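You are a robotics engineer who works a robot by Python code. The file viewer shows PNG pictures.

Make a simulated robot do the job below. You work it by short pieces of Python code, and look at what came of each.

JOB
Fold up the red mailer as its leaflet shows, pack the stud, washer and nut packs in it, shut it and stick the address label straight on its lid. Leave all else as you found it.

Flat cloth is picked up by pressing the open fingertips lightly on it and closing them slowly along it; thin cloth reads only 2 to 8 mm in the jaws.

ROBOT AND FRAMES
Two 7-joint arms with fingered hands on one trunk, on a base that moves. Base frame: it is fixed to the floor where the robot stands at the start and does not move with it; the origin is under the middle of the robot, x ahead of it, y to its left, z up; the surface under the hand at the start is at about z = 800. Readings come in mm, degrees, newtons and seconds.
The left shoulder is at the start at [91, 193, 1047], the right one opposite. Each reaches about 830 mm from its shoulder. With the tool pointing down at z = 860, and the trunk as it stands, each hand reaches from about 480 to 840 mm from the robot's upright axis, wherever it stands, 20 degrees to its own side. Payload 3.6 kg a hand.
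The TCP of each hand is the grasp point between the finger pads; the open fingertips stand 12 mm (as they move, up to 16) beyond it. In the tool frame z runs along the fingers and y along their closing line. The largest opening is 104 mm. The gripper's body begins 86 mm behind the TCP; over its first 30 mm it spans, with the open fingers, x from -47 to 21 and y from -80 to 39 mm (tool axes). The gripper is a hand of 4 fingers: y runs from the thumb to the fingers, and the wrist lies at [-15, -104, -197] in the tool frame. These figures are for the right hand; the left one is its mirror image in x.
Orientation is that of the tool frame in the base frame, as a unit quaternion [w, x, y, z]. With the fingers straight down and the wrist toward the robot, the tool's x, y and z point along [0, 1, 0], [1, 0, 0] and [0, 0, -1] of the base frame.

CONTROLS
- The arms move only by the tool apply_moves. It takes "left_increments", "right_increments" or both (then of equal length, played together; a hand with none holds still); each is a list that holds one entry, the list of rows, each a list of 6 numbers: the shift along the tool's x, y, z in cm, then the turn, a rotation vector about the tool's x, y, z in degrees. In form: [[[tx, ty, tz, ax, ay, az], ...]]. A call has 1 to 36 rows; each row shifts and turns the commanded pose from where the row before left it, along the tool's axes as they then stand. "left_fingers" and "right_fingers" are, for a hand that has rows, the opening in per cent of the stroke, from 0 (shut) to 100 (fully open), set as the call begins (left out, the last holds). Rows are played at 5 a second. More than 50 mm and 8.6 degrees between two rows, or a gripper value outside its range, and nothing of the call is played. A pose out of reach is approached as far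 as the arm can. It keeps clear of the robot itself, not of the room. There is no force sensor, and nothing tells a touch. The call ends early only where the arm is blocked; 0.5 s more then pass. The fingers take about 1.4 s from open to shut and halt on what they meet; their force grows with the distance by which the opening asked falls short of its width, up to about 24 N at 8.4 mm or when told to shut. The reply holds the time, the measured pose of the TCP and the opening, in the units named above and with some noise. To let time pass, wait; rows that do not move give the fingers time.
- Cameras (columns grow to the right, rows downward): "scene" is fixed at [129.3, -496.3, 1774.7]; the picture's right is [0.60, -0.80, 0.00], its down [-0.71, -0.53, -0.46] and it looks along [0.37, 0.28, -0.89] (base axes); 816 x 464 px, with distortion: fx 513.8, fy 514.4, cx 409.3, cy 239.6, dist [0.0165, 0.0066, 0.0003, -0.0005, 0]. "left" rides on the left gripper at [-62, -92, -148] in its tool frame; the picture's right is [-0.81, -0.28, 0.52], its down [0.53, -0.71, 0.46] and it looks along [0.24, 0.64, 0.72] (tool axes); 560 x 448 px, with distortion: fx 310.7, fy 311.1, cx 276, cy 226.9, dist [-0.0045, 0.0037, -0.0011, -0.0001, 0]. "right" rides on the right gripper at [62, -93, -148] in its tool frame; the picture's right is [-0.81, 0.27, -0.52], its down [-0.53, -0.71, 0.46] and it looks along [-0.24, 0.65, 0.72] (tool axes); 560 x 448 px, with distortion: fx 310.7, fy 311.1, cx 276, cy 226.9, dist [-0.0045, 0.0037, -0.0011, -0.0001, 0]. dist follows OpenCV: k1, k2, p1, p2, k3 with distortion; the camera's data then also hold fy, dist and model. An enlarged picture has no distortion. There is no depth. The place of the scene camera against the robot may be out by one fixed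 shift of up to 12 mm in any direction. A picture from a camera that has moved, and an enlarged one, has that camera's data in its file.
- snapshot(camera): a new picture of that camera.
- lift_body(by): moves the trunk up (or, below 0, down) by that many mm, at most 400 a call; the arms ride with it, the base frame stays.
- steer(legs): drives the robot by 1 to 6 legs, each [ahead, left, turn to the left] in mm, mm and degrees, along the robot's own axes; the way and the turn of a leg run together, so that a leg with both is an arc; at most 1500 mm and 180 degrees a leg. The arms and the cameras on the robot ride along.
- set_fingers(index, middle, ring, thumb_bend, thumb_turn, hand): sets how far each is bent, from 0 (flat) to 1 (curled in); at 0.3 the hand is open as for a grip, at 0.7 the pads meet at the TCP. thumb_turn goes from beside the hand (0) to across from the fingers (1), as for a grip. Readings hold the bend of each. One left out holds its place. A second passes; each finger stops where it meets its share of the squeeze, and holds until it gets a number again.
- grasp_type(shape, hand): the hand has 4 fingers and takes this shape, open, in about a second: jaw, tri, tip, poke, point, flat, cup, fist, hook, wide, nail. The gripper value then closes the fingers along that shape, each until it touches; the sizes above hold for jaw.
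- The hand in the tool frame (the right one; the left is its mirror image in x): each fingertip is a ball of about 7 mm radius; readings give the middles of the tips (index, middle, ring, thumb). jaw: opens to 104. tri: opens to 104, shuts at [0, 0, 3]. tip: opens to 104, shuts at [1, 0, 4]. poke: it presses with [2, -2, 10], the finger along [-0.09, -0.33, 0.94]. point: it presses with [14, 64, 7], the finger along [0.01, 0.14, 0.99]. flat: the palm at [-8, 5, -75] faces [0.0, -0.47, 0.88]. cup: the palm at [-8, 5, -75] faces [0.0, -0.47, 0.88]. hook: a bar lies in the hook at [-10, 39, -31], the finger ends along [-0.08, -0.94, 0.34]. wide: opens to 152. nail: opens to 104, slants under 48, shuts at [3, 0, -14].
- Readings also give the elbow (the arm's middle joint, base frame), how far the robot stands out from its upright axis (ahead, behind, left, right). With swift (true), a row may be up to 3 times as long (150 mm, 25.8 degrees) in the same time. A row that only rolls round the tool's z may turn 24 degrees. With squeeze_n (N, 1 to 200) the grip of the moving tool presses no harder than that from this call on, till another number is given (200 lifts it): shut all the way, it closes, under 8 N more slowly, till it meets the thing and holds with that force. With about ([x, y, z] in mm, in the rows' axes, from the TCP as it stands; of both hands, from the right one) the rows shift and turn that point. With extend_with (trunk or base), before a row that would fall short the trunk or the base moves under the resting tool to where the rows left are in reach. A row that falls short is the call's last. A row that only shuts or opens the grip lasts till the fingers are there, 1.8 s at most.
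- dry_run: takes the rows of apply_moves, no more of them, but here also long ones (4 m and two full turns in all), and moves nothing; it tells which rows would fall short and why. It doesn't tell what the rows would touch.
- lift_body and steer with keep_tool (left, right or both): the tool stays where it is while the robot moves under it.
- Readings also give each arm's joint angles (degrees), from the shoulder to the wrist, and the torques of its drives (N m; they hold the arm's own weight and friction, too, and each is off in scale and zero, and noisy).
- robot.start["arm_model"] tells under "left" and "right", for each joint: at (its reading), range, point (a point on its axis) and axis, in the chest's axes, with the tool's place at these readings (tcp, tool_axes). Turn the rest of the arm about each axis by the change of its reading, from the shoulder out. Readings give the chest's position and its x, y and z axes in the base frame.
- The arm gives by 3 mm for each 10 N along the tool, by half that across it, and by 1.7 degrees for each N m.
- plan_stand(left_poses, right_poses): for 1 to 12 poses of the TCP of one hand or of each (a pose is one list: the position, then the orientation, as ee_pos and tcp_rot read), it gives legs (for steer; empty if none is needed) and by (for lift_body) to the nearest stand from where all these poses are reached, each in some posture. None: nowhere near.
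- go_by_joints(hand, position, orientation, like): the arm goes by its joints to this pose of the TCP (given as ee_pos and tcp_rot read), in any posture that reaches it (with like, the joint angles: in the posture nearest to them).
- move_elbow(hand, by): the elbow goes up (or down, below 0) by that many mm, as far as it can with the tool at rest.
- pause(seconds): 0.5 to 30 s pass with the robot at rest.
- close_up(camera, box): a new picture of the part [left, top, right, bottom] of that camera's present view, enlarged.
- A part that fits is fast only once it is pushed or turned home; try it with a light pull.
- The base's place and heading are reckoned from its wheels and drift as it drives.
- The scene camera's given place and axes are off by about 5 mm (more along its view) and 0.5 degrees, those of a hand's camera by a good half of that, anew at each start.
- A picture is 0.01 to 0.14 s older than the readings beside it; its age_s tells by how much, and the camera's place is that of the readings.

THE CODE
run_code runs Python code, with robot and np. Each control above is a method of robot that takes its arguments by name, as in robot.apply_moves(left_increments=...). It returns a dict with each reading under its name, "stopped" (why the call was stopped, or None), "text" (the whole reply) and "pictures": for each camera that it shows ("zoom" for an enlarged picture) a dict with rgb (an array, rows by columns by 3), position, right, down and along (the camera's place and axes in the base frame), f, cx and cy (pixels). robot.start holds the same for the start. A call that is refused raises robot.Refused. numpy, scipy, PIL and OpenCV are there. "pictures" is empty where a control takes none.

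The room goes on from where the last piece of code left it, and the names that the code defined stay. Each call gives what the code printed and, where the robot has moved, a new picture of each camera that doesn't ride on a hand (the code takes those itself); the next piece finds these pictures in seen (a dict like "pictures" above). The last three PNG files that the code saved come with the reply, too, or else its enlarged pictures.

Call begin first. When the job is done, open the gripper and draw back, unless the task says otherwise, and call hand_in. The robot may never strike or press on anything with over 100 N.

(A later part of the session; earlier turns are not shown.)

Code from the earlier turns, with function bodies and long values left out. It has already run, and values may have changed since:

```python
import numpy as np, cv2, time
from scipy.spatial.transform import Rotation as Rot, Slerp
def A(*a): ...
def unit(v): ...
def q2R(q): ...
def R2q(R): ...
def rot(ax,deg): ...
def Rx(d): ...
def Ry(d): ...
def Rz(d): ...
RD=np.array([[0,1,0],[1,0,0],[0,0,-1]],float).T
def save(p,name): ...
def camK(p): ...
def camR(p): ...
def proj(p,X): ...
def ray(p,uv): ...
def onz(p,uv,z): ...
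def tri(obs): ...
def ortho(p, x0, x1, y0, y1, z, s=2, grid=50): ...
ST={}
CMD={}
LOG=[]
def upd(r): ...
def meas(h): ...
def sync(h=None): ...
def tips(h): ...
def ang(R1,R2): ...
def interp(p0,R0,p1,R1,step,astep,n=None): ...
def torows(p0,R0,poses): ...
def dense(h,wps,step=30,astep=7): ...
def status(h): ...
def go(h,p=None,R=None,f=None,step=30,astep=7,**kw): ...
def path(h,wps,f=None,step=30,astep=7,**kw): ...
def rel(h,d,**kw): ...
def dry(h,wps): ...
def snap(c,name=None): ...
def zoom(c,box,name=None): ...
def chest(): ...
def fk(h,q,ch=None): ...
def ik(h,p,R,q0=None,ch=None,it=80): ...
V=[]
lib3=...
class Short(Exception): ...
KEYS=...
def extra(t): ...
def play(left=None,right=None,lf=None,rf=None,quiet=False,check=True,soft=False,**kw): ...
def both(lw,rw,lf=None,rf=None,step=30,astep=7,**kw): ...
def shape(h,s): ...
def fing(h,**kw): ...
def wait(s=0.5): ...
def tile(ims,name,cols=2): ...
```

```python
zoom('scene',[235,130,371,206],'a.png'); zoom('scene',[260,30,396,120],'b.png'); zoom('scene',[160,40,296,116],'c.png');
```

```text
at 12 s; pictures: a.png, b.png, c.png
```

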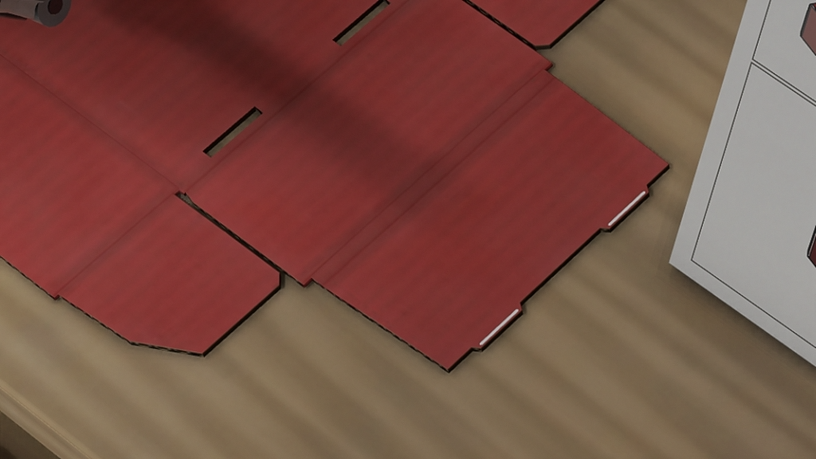

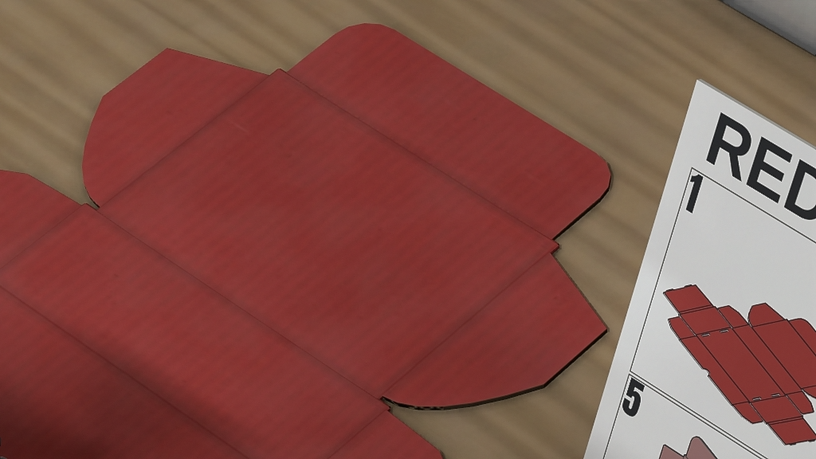

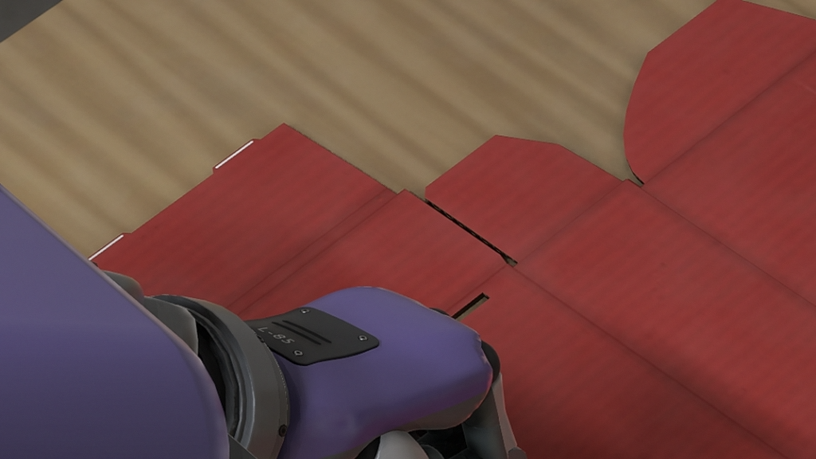

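```python
go('left',[520,230,1000],RD)
r=upd(robot.steer(legs=[[-40,305,0]])); print(r['text']); sync()
```

```text
left: p=[ 519.   228.7 1002.1] err=[-1.  -1.3  2.1] aerr=0.2 w=96.0 q=[145.  64. -84. 118.  78. -85.  54.] t=13.2
clock: 16.5
left_ee_pos: [478.7, 541.2, 1001.6]
left_tcp_rot: [0.001, 0.705, 0.709, 0.001]
left_grip_width: 96.0
left_shape: fist
left_bend: [1.0, 1.0, 1.0, 0.86, 0.85]
left_fingertips: [[-6.1, -5.6, -57.6], [9.1, -7.0, -58.7], [24.8, -10.1, -62.8], [-19.5, 18.4, -20.1]]
left_joint angles: [144.9, 63.9, -84.3, 117.9, 78.4, -84.7, 54.3]
left_joint torques: [13.22, -1.65, 5.88, 0.52, -0.49, 0.16, -0.03]
left_elbow: [200.8, 768.7, 1106.8]
right_ee_pos: [364.8, 45.7, 1029.0]
right_tcp_rot: [0.002, 0.705, 0.709, 0.001]
right_grip_width: 103.9
right_shape: jaw
right_bend: [0.3, 0.3, 0.3, 0.3, 0.97]
right_fingertips: [[6.0, 58.3, 2.8], [-11.9, 58.4, 3.6], [-28.3, 58.7, 0.0], [0.3, -59.4, 2.1]]
right_joint angles: [102.6, 65.2, -18.0, 134.3, 83.9, -115.0, 53.2]
right_joint torques: [8.16, 4.03, 4.92, -1.59, -0.45, 0.7, -0.02]
right_elbow: [190.6, -158.5, 1020.8]
trunk travel left (down, up): [-279.0, 257.0]
robot x, y, heading: [-40.3, 307.7, 0.1]
stands out: [563.0, 288.0, 527.0, 550.0]
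chest position: [32.9, 311.1, 1062.5]
chest axes: [[0.8164, 0.0024, -0.5775], [-0.0027, 1.0, 0.0004], [0.5775, 0.0013, 0.8164]]
at 17 s; pictures: scene
```

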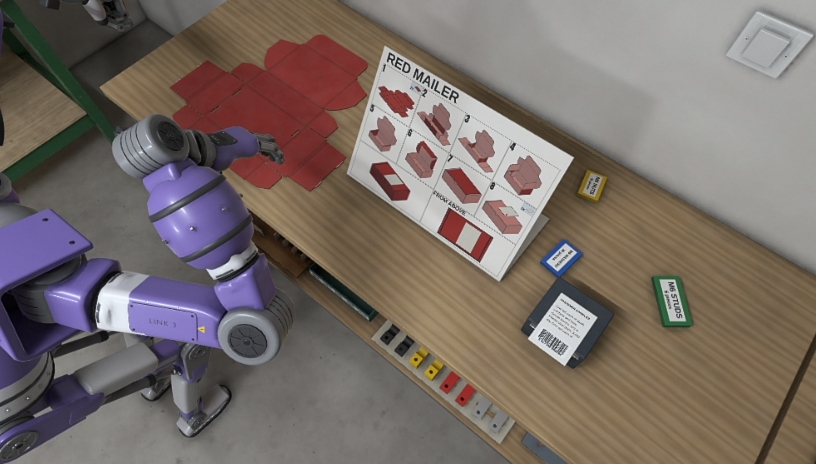

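```python
shape('right','fist')
V=[]
def sh(h):
    p=snap(h); p['pose']=meas(h); p['hand']=h; return p
both([([560,470,1000],Ry(15)@RD)],[([560,150,1000],Ry(15)@RD)]); V+= [sh('left'),sh('right')]
both([([480,420,930],Rz(-20)@RD)],[([480,190,930],Rz(20)@RD)]); V+= [sh('left'),sh('right')]
both([([640,440,930],Rz(-20)@Ry(15)@RD)],[([640,170,930],Rz(20)@Ry(15)@RD)]); V+= [sh('left'),sh('right')]
tile(V[:2],'a.png'); tile(V[2:4],'b.png'); tile(V[4:],'c.png')
```

```text
left: p=[558.2 471.1 998.7] err=[-1.8  1.1 -1.3] aerr=0.3 w=96.0 q=[142.  37. -86.  83.  86. -90.  45.] t=20.2
right: p=[560.3 151.4 999.3] err=[ 0.3  1.4 -0.7] aerr=0.2 w=0.0 q=[ 129.   34.  -65.   82.   73. -102.   42.] t=20.2
left: p=[479.6 420.8 930. ] err=[-0.4  0.8  0. ] aerr=0.3 w=96.0 q=[136.  52. -86. 121.  73. -73.  53.] t=21.6
right: p=[480.4 192.9 929.6] err=[ 0.4  2.9 -0.4] aerr=0.3 w=0.0 q=[116.  50. -62. 121.  68. -86.  46.] t=21.6
left: p=[639.6 440.7 928.4] err=[-0.4  0.7 -1.6] aerr=0.3 w=96.0 q=[132.  23. -85.  55.  86. -79.  12.] t=23.3
right: p=[642.2 171.5 929. ] err=[ 2.2  1.5 -1. ] aerr=0.5 w=0.0 q=[125.  22. -67.  54.  72. -87.  10.] t=23.3
at 23 s; pictures: scene, a.png, b.png, c.png
```

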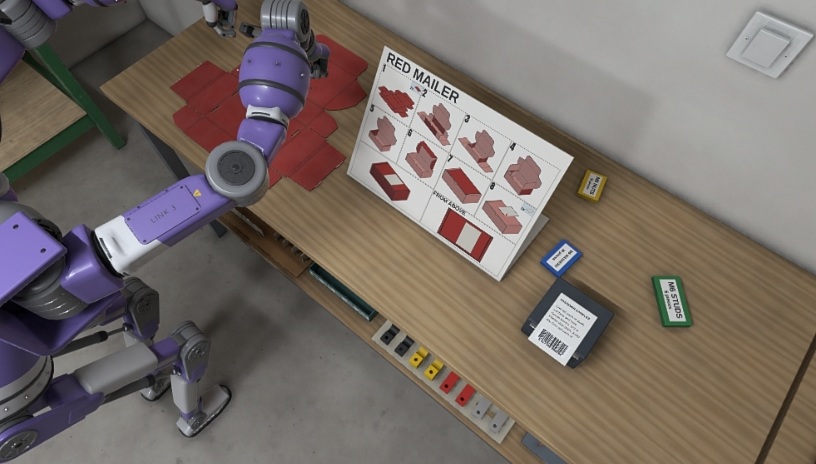

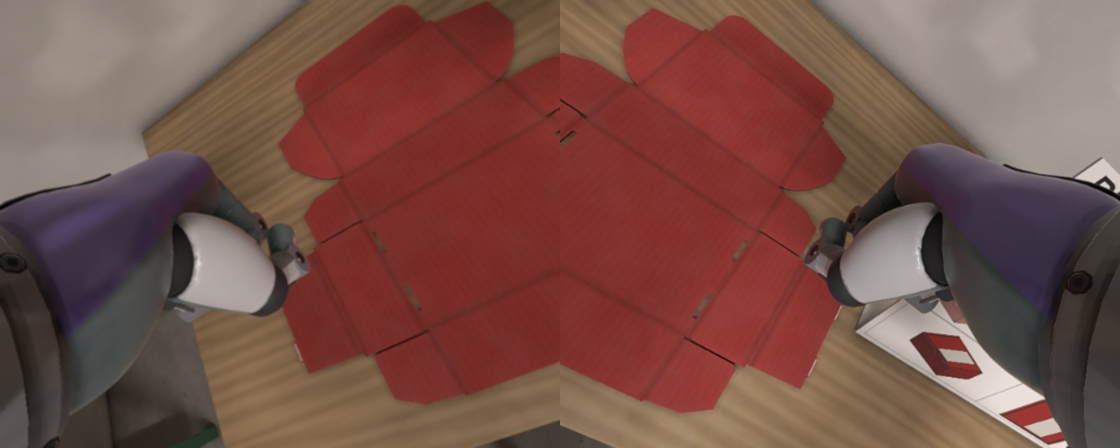

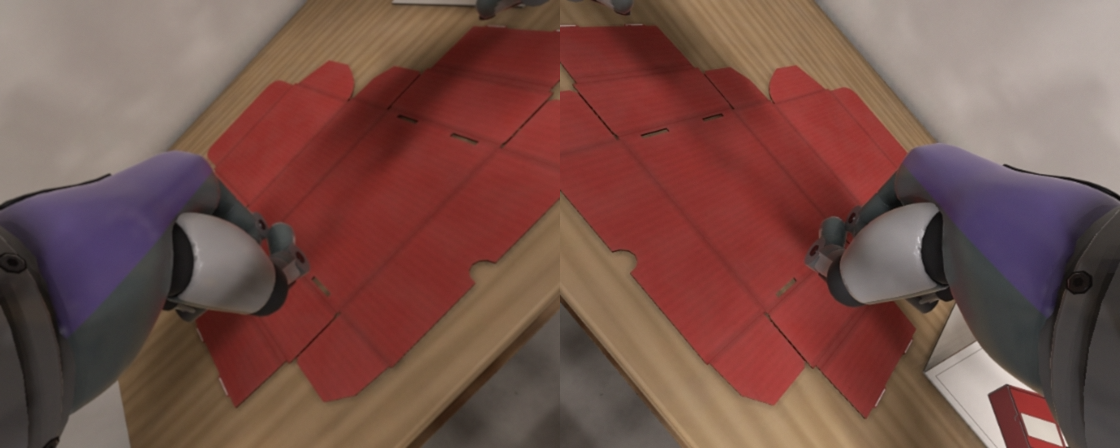

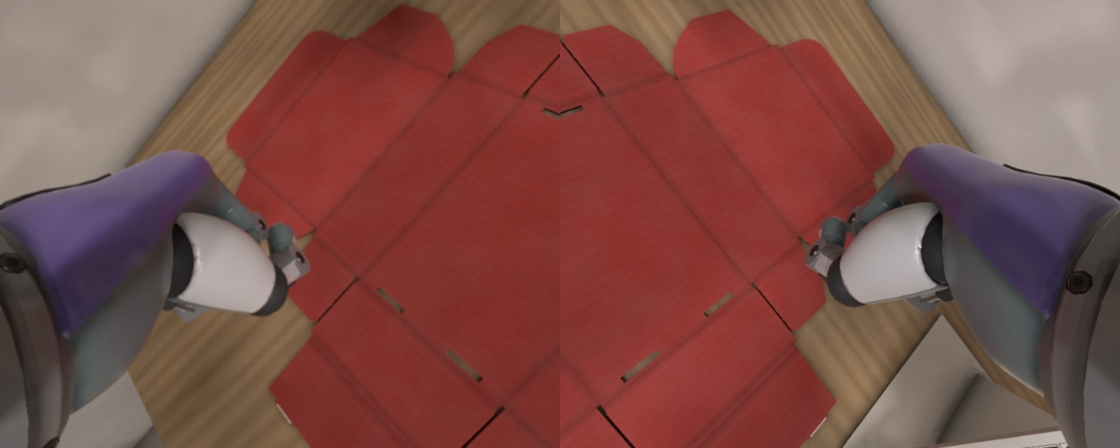

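```python
both([([560,440,900],Rz(-50)@Ry(20)@RD)],[([560,170,900],Rz(50)@Ry(20)@RD)]); V+= [sh('left'),sh('right')]
both([([520,420,890],Rz(10)@Ry(15)@RD)],[([520,190,890],Rz(-10)@Ry(15)@RD)]); V+= [sh('left'),sh('right')]
both([([480,560,1040],Rz(-15)@Ry(5)@RD)],[([400,-20,1040],Rz(15)@Ry(5)@RD)]); V+= [sh('left'),sh('right')]
SC0=snap('scene')
tile(V[6:8],'a.png'); tile(V[8:10],'b.png'); tile(V[10:],'c.png')
```

```text
left: p=[560.6 441.1 900.5] err=[0.6 1.1 0.5] aerr=0.1 w=96.0 q=[128.  32. -82.  76.  92. -84.  -6.] t=24.8
right: p=[561.3 171.7 898.5] err=[ 1.3  1.7 -1.5] aerr=0.1 w=0.0 q=[118.  31. -64.  76.  81. -93.  -8.] t=24.8
left: p=[520.3 420.7 889.6] err=[ 0.3  0.7 -0.4] aerr=0.2 w=96.0 q=[133.  37. -89. 100.  76. -88.  73.] t=27.1
right: p=[521.7 191.5 889.2] err=[ 1.7  1.5 -0.8] aerr=0.6 w=0.0 q=[ 116.   36.  -67.  100.   65. -101.   67.] t=27.1
left: p=[ 480.5  561.3 1039. ] err=[ 0.5  1.3 -1. ] aerr=0.3 w=96.0 q=[144.  62. -76. 104.  91. -88.  29.] t=29.5
right: p=[ 402.6  -19.  1040.2] err=[2.6 1.  0.2] aerr=0.5 w=0.0 q=[121.  78. -45. 114.  95. -98.  21.] t=29.5
at 29 s; pictures: scene, a.png, b.png, c.png
```

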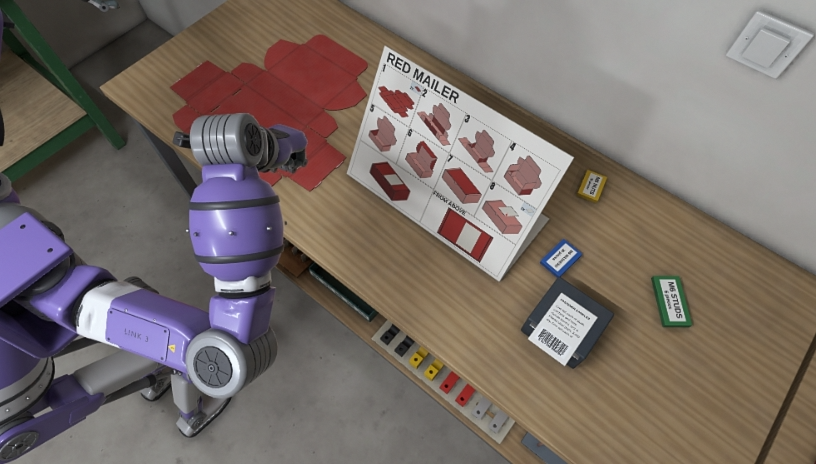

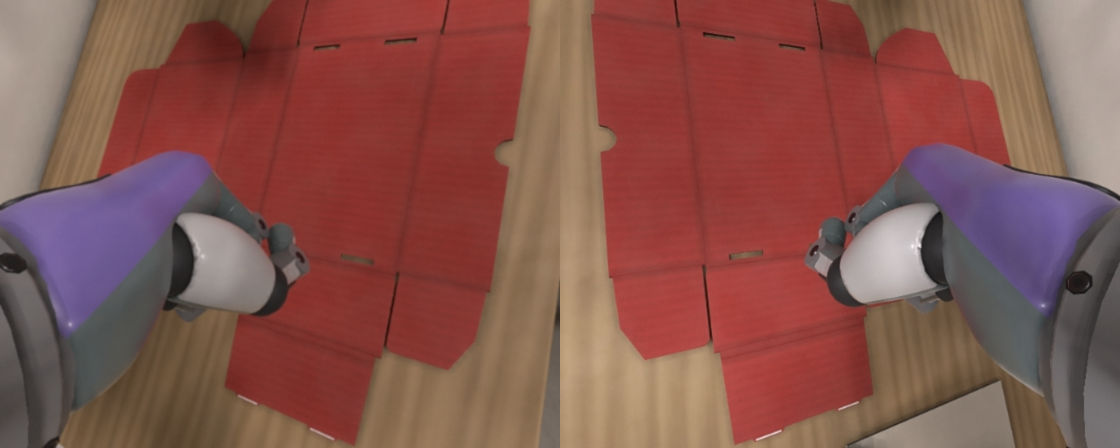

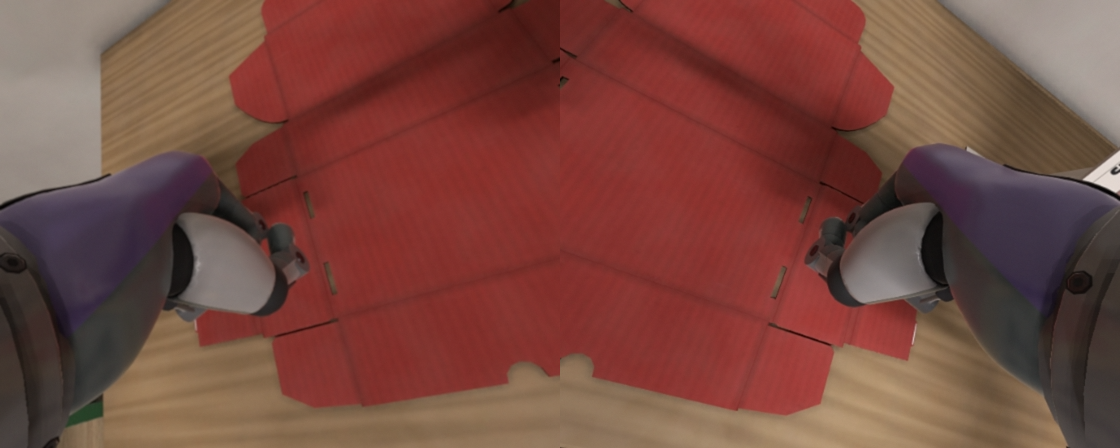

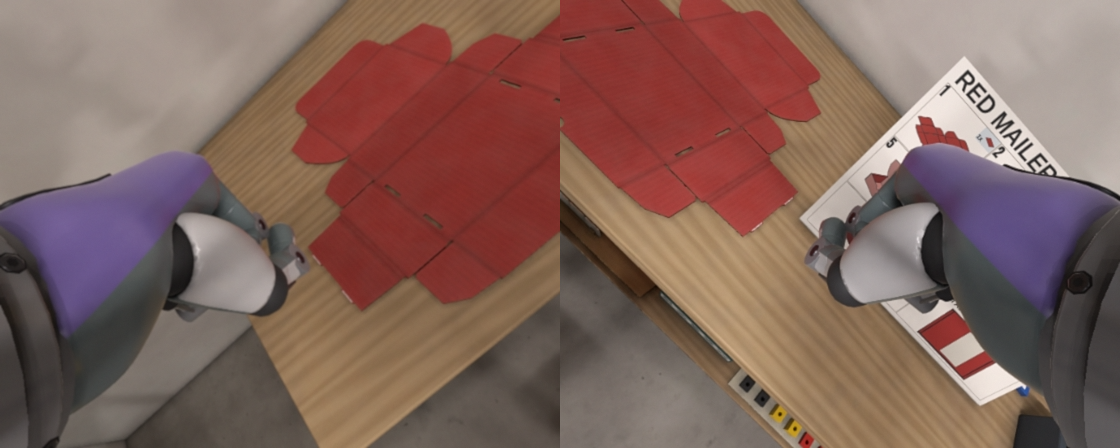

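```python
import pickle
pickle.dump((V,SC0),open('V.pkl','wb'))
from scipy.optimize import least_squares
from scipy.ndimage import map_coordinates, gaussian_filter
def redness(rgb):
    f=rgb.astype(float)+3
    return np.clip((np.log(f[...,0]/f[...,1])-0.3)/0.7,0,1)
def handmask(h):
    m=np.ones((448,560),np.uint8)
    poly=np.array([[0,190],[110,160],[190,135],[225,160],[275,205],[305,220],[322,265],[300,305],[270,330],[180,335],[130,390],[80,448],[0,448]])
    if h=='right': poly=np.c_[556-poly[:,0],poly[:,1]-4]; poly[0,0]=560; poly[-1]=[560,448]
    cv2.fillPoly(m,[poly.astype(np.int32)],0); m[:3]=0;m[-3:]=0;m[:,:3]=0;m[:,-3:]=0
    return m
def corr(p,x):
    q=dict(p); C=camR(p)
    q['position']=A(p['position'])+C.T@x[:3]
    C2=Rot.from_rotvec(np.radians(x[3:6])).as_matrix()@C
    q['right'],q['down'],q['along']=C2
    return q
xs=np.arange(420,900,1.5); ys=np.arange(40,580,1.5)
G=np.stack(np.meshgrid(xs,ys,indexing='ij'),-1).reshape(-1,2)
RM=[redness(v['rgb']) for v in V]; MK=[handmask(v['hand']).astype(float) for v in V]
def samp(im,uv): 
    uv=np.nan_to_num(uv,nan=-9); return map_coordinates(im,[uv[:,1],uv[:,0]],order=1,cval=0)
x=np.zeros(13); x[12]=803
for sig in (3,1.5,0.8):
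    RB=[gaussian_filter(r,sig) for r in RM]
    def stack(x,G):
        I=[];W=[]
        for v,r,m in zip(V,RB,MK):
            uv=proj(corr(v,x[:6] if v['hand']=='left' else x[6:12]),np.c_[G,np.full(len(G),x[12])])
            I.append(samp(r,uv)); W.append(samp(m,uv)>0.99)
        return np.array(I),np.array(W)
    I,W=stack(x,G); mean=(I*W).sum(0)/np.maximum(W.sum(0),1)
    sel=(mean>0.15)&(mean<0.8)&(W.sum(0)>=2); Gs=G[sel]; Ws=W[:,sel]
    def res(x):
        I,_=stack(x,Gs); m=(I*Ws).sum(0)/Ws.sum(0)
        return np.r_[((I-m)*Ws)[Ws], x[:3]/3*.3,x[3:6]/.3*.3,x[6:9]/3*.3,x[9:12]/.3*.3]
    s=least_squares(res,x,diff_step=None,x_scale=[1,1,1,.2,.2,.2]*2+[1],loss='soft_l1',f_scale=0.2,max_nfev=15); x=s.x
    print(sig,sel.sum(),np.sqrt(np.mean(s.fun**2)),x)
XC={'left':x[:6].copy(),'right':x[6:12].copy()}; ZB=x[12]
ims=[];ws=[]
for v,m in zip(V,MK):
    c=corr(v,XC[v['hand']]); ims.append(ortho(c,420,900,40,580,ZB,s=2.5,grid=0).astype(float))
    c['rgb']=(m*255).astype(np.uint8); ws.append(ortho(c,420,900,40,580,ZB,s=2.5,grid=0)>250)
ims=np.array(ims); ws=np.array(ws)[...,None]
MOS=((ims*ws).sum(0)/np.maximum(ws.sum(0),1)).astype(np.uint8); save(MOS,'a.png')
```

```text
3 11975 0.05067460120154338 [ -0.73  -1.57  -0.4   -0.11   0.07   0.56  -0.21  -0.66  -3.49   0.06  -0.23   0.1  803.26]
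1.5 9298 0.061880392583737044 [ -1.43  -2.49  -2.23   0.07  -0.02   0.57   0.79  -1.33  -4.77   0.15  -0.05   0.14 804.56]
0.8 8312 0.0688077584771035 [ -1.78  -2.55  -1.58  -0.06   0.03   0.55   1.15  -1.51  -4.5    0.15  -0.16   0.06 803.8 ]
at 29 s; pictures: a.png
```

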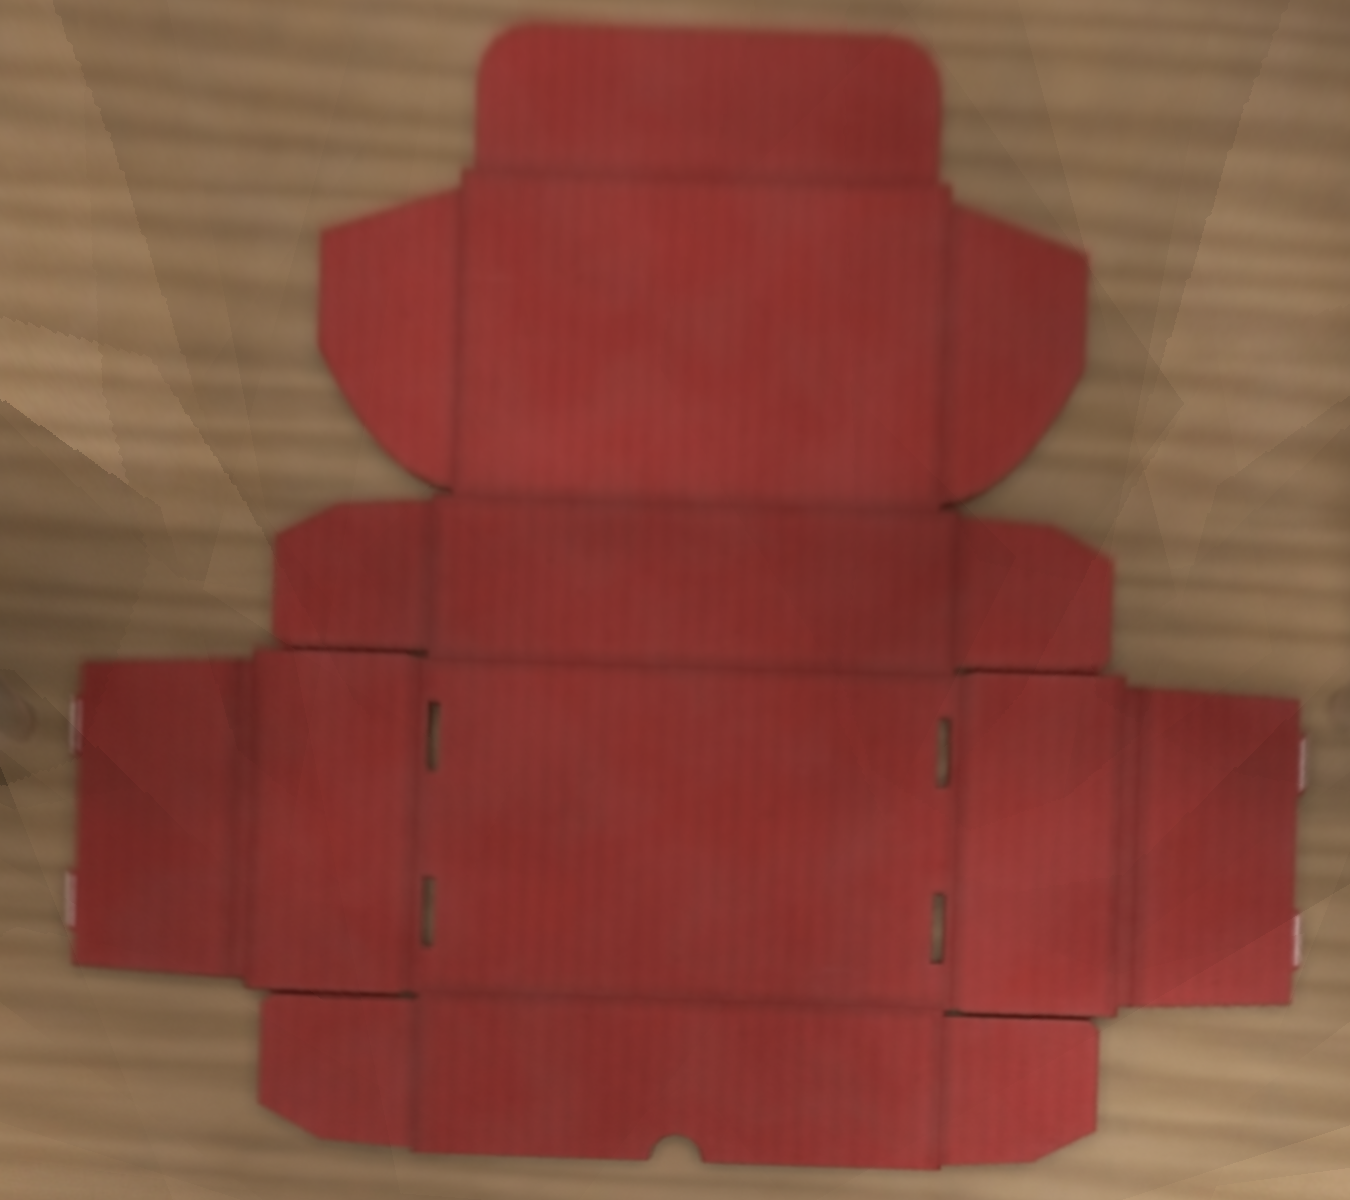

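```python
def tobox(p,c,yaw):
    q=dict(p); Rb=Rz(yaw)
    q['position']=Rb.T@(A(p['position'])-A(c[0],c[1],0))
    for k in('right','down','along'): q[k]=Rb.T@A(p[k])
    return q
BC=A(566.3,305.5); BY=-1.85
def mosaic(x0,x1,y0,y1,s):
    ims=[];ws=[]
    for v,m in zip(V,MK):
        c=tobox(corr(v,XC[v['hand']]),BC,BY); ims.append(ortho(c,x0,x1,y0,y1,ZB,s=s,grid=0).astype(float))
        d=np.linalg.norm(A(c['position'])-A((x0+x1)/2,(y0+y1)/2,ZB))
        c['rgb']=(m*255).astype(np.uint8); ws.append((ortho(c,x0,x1,y0,y1,ZB,s=s,grid=0)>250)/(d/300)**4)
    ims=np.array(ims); ws=np.array(ws)[...,None]
    return ((ims*ws).sum(0)/np.maximum(ws.sum(0),1e-6))
M=mosaic(-140,330,-260,260,4)
def prof(M,axis,a,b):
    if axis=='x': 
        v=M[:,int((260-b)*4):int((260-a)*4),0].mean(1); co=330-np.arange(len(v))/4
    else:
        v=M[int((330-b)*4):int((330-a)*4),:,0].mean(0); co=260-np.arange(len(v))/4
    from scipy.signal import find_peaks
    hp=gaussian_filter(v,16)-gaussian_filter(v,1.5)
    pk,_=find_peaks(hp,prominence=3,height=1.5)
    return [(float(co[i]),round(float(hp[i]),1)) for i in pk]
print('x left',prof(M,'x',40,80)); print('x right',prof(M,'x',-80,-40))
for nm,a,b in[('mid',-15,15),('front',-115,-80),('back',80,115),('lid',170,230),('slot',25,45)]: print(nm,prof(M,'y',a,b))
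def grid(im,x1,y1,s,g=10):
    im=np.ascontiguousarray(np.clip(im*1.4,0,255).astype(np.uint8)); ov=im.copy()
    for r in range(0,im.shape[0],int(g*s)): cv2.line(ov,(0,r),(im.shape[1],r),(0,255,255),1); 
    for c in range(0,im.shape[1],int(g*s)): cv2.line(ov,(c,0),(c,im.shape[0]),(0,255,255),1)
    im=cv2.addWeighted(ov,0.25,im,0.75,0)
    for r in range(0,im.shape[0],int(g*s)*2): cv2.putText(im,str(int(x1-r/s)),(2,r-2),0,0.4,(255,255,0),1)
    for c in range(0,im.shape[1],int(g*s)*2): cv2.putText(im,str(int(y1-c/s)),(c+2,12),0,0.4,(255,255,0),1)
    return im
save(grid(mosaic(-140,140,-260,20,4),140,20,4),'a.png')
save(grid(mosaic(110,330,-170,170,3.5),330,170,3.5),'b.png')
```

```text
x left [(321.0, 2.9), (262.25, 4.7), (132.0, 6.5), (67.0, 7.3), (-66.25, 6.2), (-132.25, 4.9)]
x right [(320.0, 3.1), (262.75, 4.8), (132.0, 4.7), (67.0, 6.4), (-66.25, 6.4), (-131.0, 6.5)]
mid [(244.25, 2.9), (181.5, 3.7), (173.25, 3.5), (108.75, 6.1), (72.5, 1.7), (57.0, 1.9), (49.5, 2.2), (42.0, 1.9), (34.5, 2.0), (-4.75, 1.6), (-12.0, 1.8), (-19.25, 2.1), (-27.0, 1.6), (-34.75, 2.2), (-57.75, 2.1), (-73.25, 1.7), (-108.0, 8.0), (-172.75, 5.7), (-179.75, 5.8), (-199.0, 1.8), (-206.25, 1.8), (-245.5, 2.6)]
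front [(168.0, 4.6), (130.0, 1.7), (105.5, 6.0), (90.5, 1.6), (13.75, 1.6), (-1.75, 1.7), (-17.25, 1.6), (-32.75, 1.6), (-48.25, 2.4), (-55.5, 1.6), (-63.5, 1.8), (-71.25, 1.8), (-78.5, 2.2), (-105.25, 7.5), (-122.75, 1.6), (-130.0, 1.9), (-137.75, 1.9), (-145.5, 1.6), (-153.25, 2.2), (-167.25, 4.7)]
back [(196.25, 2.9), (167.75, 2.5), (105.75, 5.4), (73.5, 1.6), (65.75, 1.5), (27.0, 1.6), (4.0, 1.6), (-104.0, 5.2), (-169.25, 3.6)]
lid [(153.25, 3.3), (97.75, 8.1), (51.75, 1.6), (5.75, 1.7), (-63.75, 1.5), (-96.75, 5.1), (-152.5, 2.1)]
slot [(249.5, 6.8), (241.75, 4.7), (181.25, 3.9), (174.5, 4.7), (158.5, 1.5), (127.75, 1.8), (103.5, 25.7), (87.75, 1.6), (57.25, 1.6), (49.75, 1.6), (42.25, 1.8), (34.5, 2.0), (-19.5, 1.9), (-27.25, 1.7), (-35.0, 2.0), (-58.25, 1.5), (-73.0, 2.1), (-103.25, 18.2), (-140.75, 1.6), (-155.25, 3.2), (-172.5, 4.7), (-180.0, 4.7), (-198.75, 1.7), (-242.75, 6.5), (-248.5, 8.2)]
at 29 s; pictures: a.png, b.png
```

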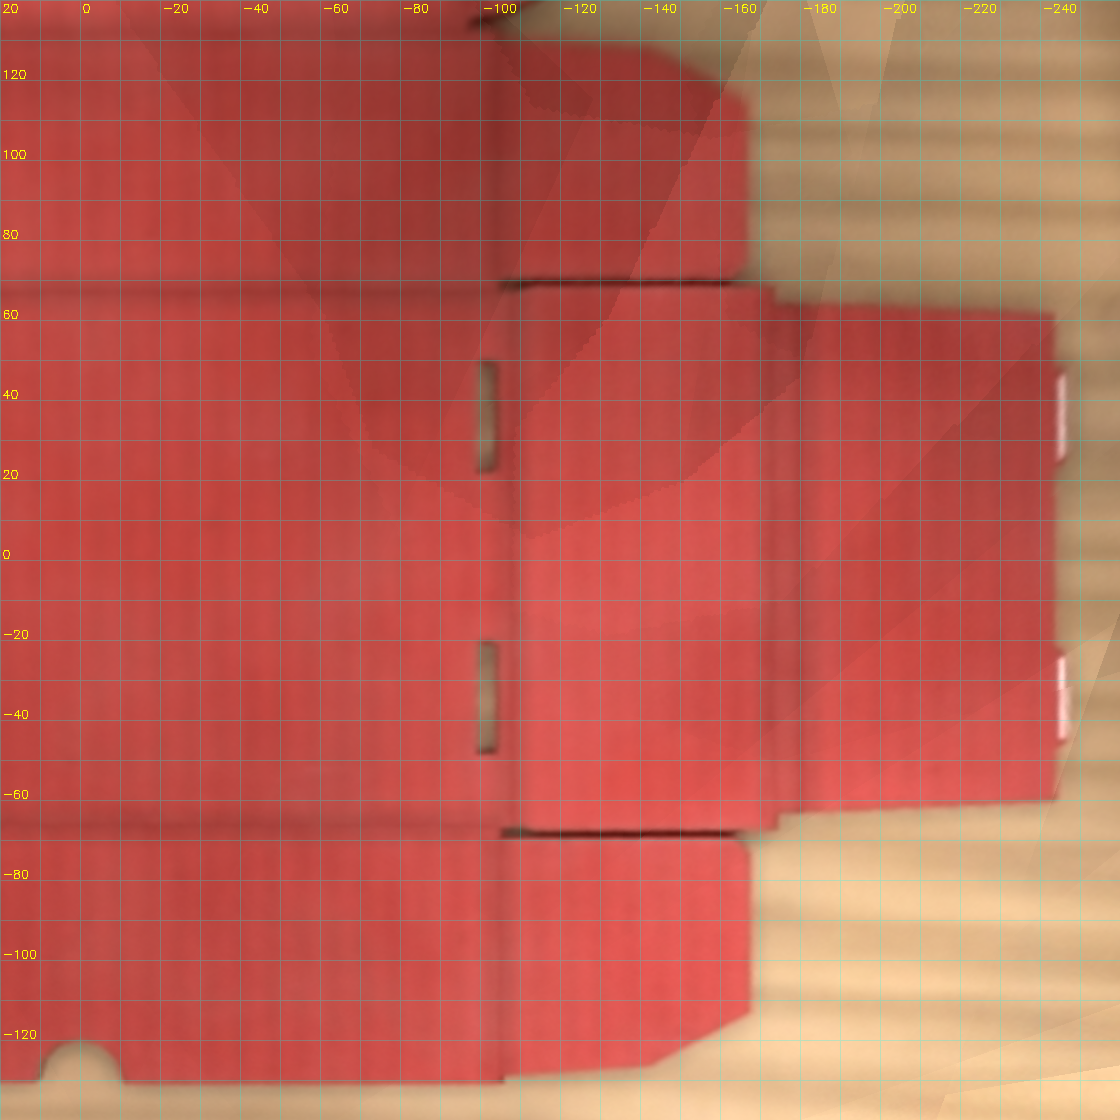

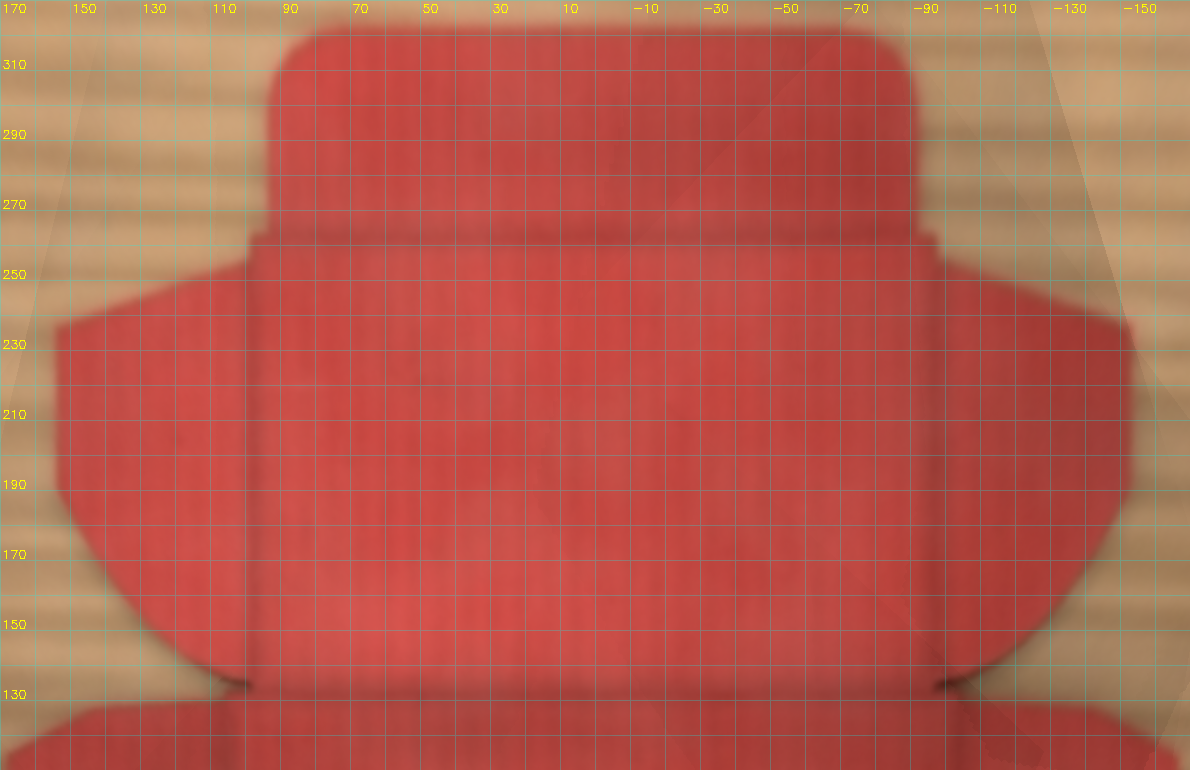

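```python
def frame(z,y):
    z=unit(z); y=unit(A(y)-z*np.dot(y,z)); return np.c_[np.cross(y,z),y,z]
P=A(430,20,1050); v=unit(P-A(SC0['position']))
# ring side toward the camera
y=unit(A(1,0,0)-v*v[0]); Rv=np.c_[v,y,np.cross(v,y)]; print(Rv)
dry('right',[(P,Rv)])
y=unit(A(1,-0.6,0)-v*np.dot(v,A(1,-0.6,0))); Rv2=np.c_[-v,y,np.cross(-v,y)]; print(Rv2)
dry('right',[(P,Rv2)])
```

```text
[[ 0.32  0.95  0.  ]
 [ 0.55 -0.19 -0.81]
 [-0.77  0.26 -0.58]]
right hand would fall short: row 1 (row 1: joint 1, 6 at its end (1 is at the shoulder); short by 7.0 mm and 9.0 degrees; another posture of the arm reaches the last pose; with extend_with the robot looks for a place from which the rows are in reach)
right fingertips at the last pose, as now bent (base frame): [[428.0, 72.0, 1078.0], [423.0, 64.0, 1088.0], [416.0, 60.0, 1103.0], [455.0, 44.0, 1050.0]]
[[-0.32  0.86  0.4 ]
 [-0.55 -0.51  0.66]
 [ 0.77 -0.01  0.64]]
every row is in reach
right fingertips at the last pose, as now bent (base frame): [[402.0, -17.0, 1017.0], [406.0, -8.0, 1007.0], [407.0, -1.0, 991.0], [433.0, -12.0, 1053.0]]
at 29 s; pictures: scene
```

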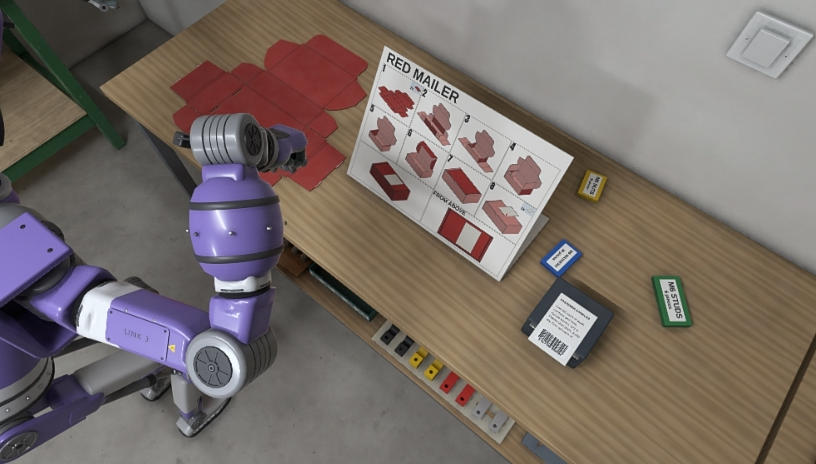

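```python
P=A(440,0,1120); v=unit(P-A(SC0['position'])); y=unit(A(1,-0.6,0)-v*np.dot(v,A(1,-0.6,0))); Rv2=np.c_[-v,y,np.cross(-v,y)]
go('right',P,Rv2)
def toolview(h='right',xpl=6,s=3.2):
    p,R=meas(h); c=proj(SC0,p+R@A(0,10,-50)); z=zoom('scene',[c[0]-130,c[1]-75,c[0]+130,c[1]+75])
    q=dict(z); M=np.array([[0,0,-1],[0,-1,0],[-1,0,0]],float)@R.T
    M=np.array([[0,0,-1],[0,1,0],[1,0,0]],float)@R.T
    q['position']=M@(A(z['position'])-p)
    for k in('right','down','along'): q[k]=M@A(z[k])
    im=ortho(q,-30,150,-90,130,xpl,s=s,grid=20)
    for t in ST[h+'_fingertips']:
        cv2.circle(im,(int((130-t[1])*s),int((150+t[2])*s)),int(7*s),(0,255,0),1)
    return im
ims=[]
def rec(tag):
    print(tag,ST['right_bend'],ST['right_fingertips'],ST['right_grip_width']); ims.append(toolview())
shape('right','jaw'); rec('jaw')
rel('right',[0,0,0],f=0,quiet=True); rec('jaw shut')
shape('right','nail'); rec('nail')
rel('right',[0,0,0],f=45,quiet=True); rec('nail45')
rel('right',[0,0,0],f=25,quiet=True); rec('nail25')
rel('right',[0,0,0],f=0,quiet=True); rec('nail0')
shape('right','poke'); rec('poke')
shape('right','point'); rec('point')
shape('right','flat'); rec('flat')
shape('right','hook'); rec('hook')
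shape('right','tip'); rec('tip')
shape('right','wide'); rec('wide')
tile(ims[:4],'a.png'); tile(ims[4:8],'b.png'); tile(ims[8:],'c.png')
```

```text
right: p=[ 441.4    1.9 1120.5] err=[1.4 1.9 0.5] aerr=0.5 w=0.0 q=[ 46.  11.  36. 131.  78. -40.  79.] t=34.7
jaw [0.32, 0.32, 0.35, 0.33, 0.96] [[7.0, 56.4, 3.0], [-10.7, 56.3, 5.7], [-26.4, 53.0, 2.0], [3.6, -55.7, 3.3]] 97.1
jaw shut [0.4, 0.73, 0.57, 0.76, 1.0] [[6.0, 42.3, 7.0], [-10.2, -1.9, 1.4], [-27.4, 24.2, 0.2], [3.1, 14.8, -6.8]] 20.3
nail [0.31, 0.92, 0.92, 0.34, 0.99] [[-0.5, 56.9, 2.9], [-8.8, -5.5, -45.9], [-25.0, -7.3, -51.2], [-0.7, -51.8, 3.4]] 96.6
nail45 [0.63, 0.93, 0.95, 0.4, 1.0] [[1.5, 29.1, -14.1], [-9.3, -4.3, -48.6], [-24.8, -7.3, -55.5], [1.1, -29.7, -15.2]] 43.6
nail25 [0.71, 0.93, 0.95, 0.5, 1.0] [[1.4, 20.1, -13.9], [-9.1, -3.3, -47.7], [-24.4, -7.4, -54.8], [2.3, -21.5, -15.2]] 25.6
nail0 [0.76, 0.93, 0.95, 0.51, 1.0] [[4.1, 4.9, -13.1], [-9.1, -3.3, -47.7], [-24.4, -7.4, -54.8], [2.1, -7.2, -13.4]] 0.3
poke [0.67, 0.9, 0.92, 1.0, 0.93] [[2.4, 5.6, 5.0], [-9.6, -3.0, -41.3], [-24.2, -7.2, -50.3], [12.2, 1.1, -37.4]] 0.3
point [0.27, 0.97, 0.97, 1.0, 0.6] [[13.2, 65.7, -0.9], [-8.3, -7.6, -51.9], [-25.3, -8.5, -57.8], [19.6, 33.1, -26.6]] 0.3
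flat [0.02, 0.03, 0.08, 0.74, 0.15] [[11.6, 94.9, -22.8], [-10.7, 101.5, -15.0], [-32.2, 88.6, -16.5], [42.3, 55.5, -46.5]] 96.2
hook [0.58, 0.5, 0.54, 0.76, 0.15] [[7.9, 34.0, -16.6], [-9.7, 39.1, -8.7], [-27.3, 35.1, -15.0], [48.9, 50.2, -42.8]] 39.6
tip [0.33, 0.92, 0.92, 0.33, 0.92] [[0.5, 57.2, 3.3], [-9.3, -2.3, -44.7], [-25.0, -6.4, -51.0], [4.6, -53.4, 2.4]] 91.6
wide [0.15, 0.17, 0.19, 0.0, 1.0] [[6.1, 81.6, -12.3], [-11.2, 81.1, -12.0], [-27.5, 76.4, -12.5], [-0.1, -83.1, -14.2]] 149.6
at 55 s; pictures: scene, a.png, b.png, c.png
```

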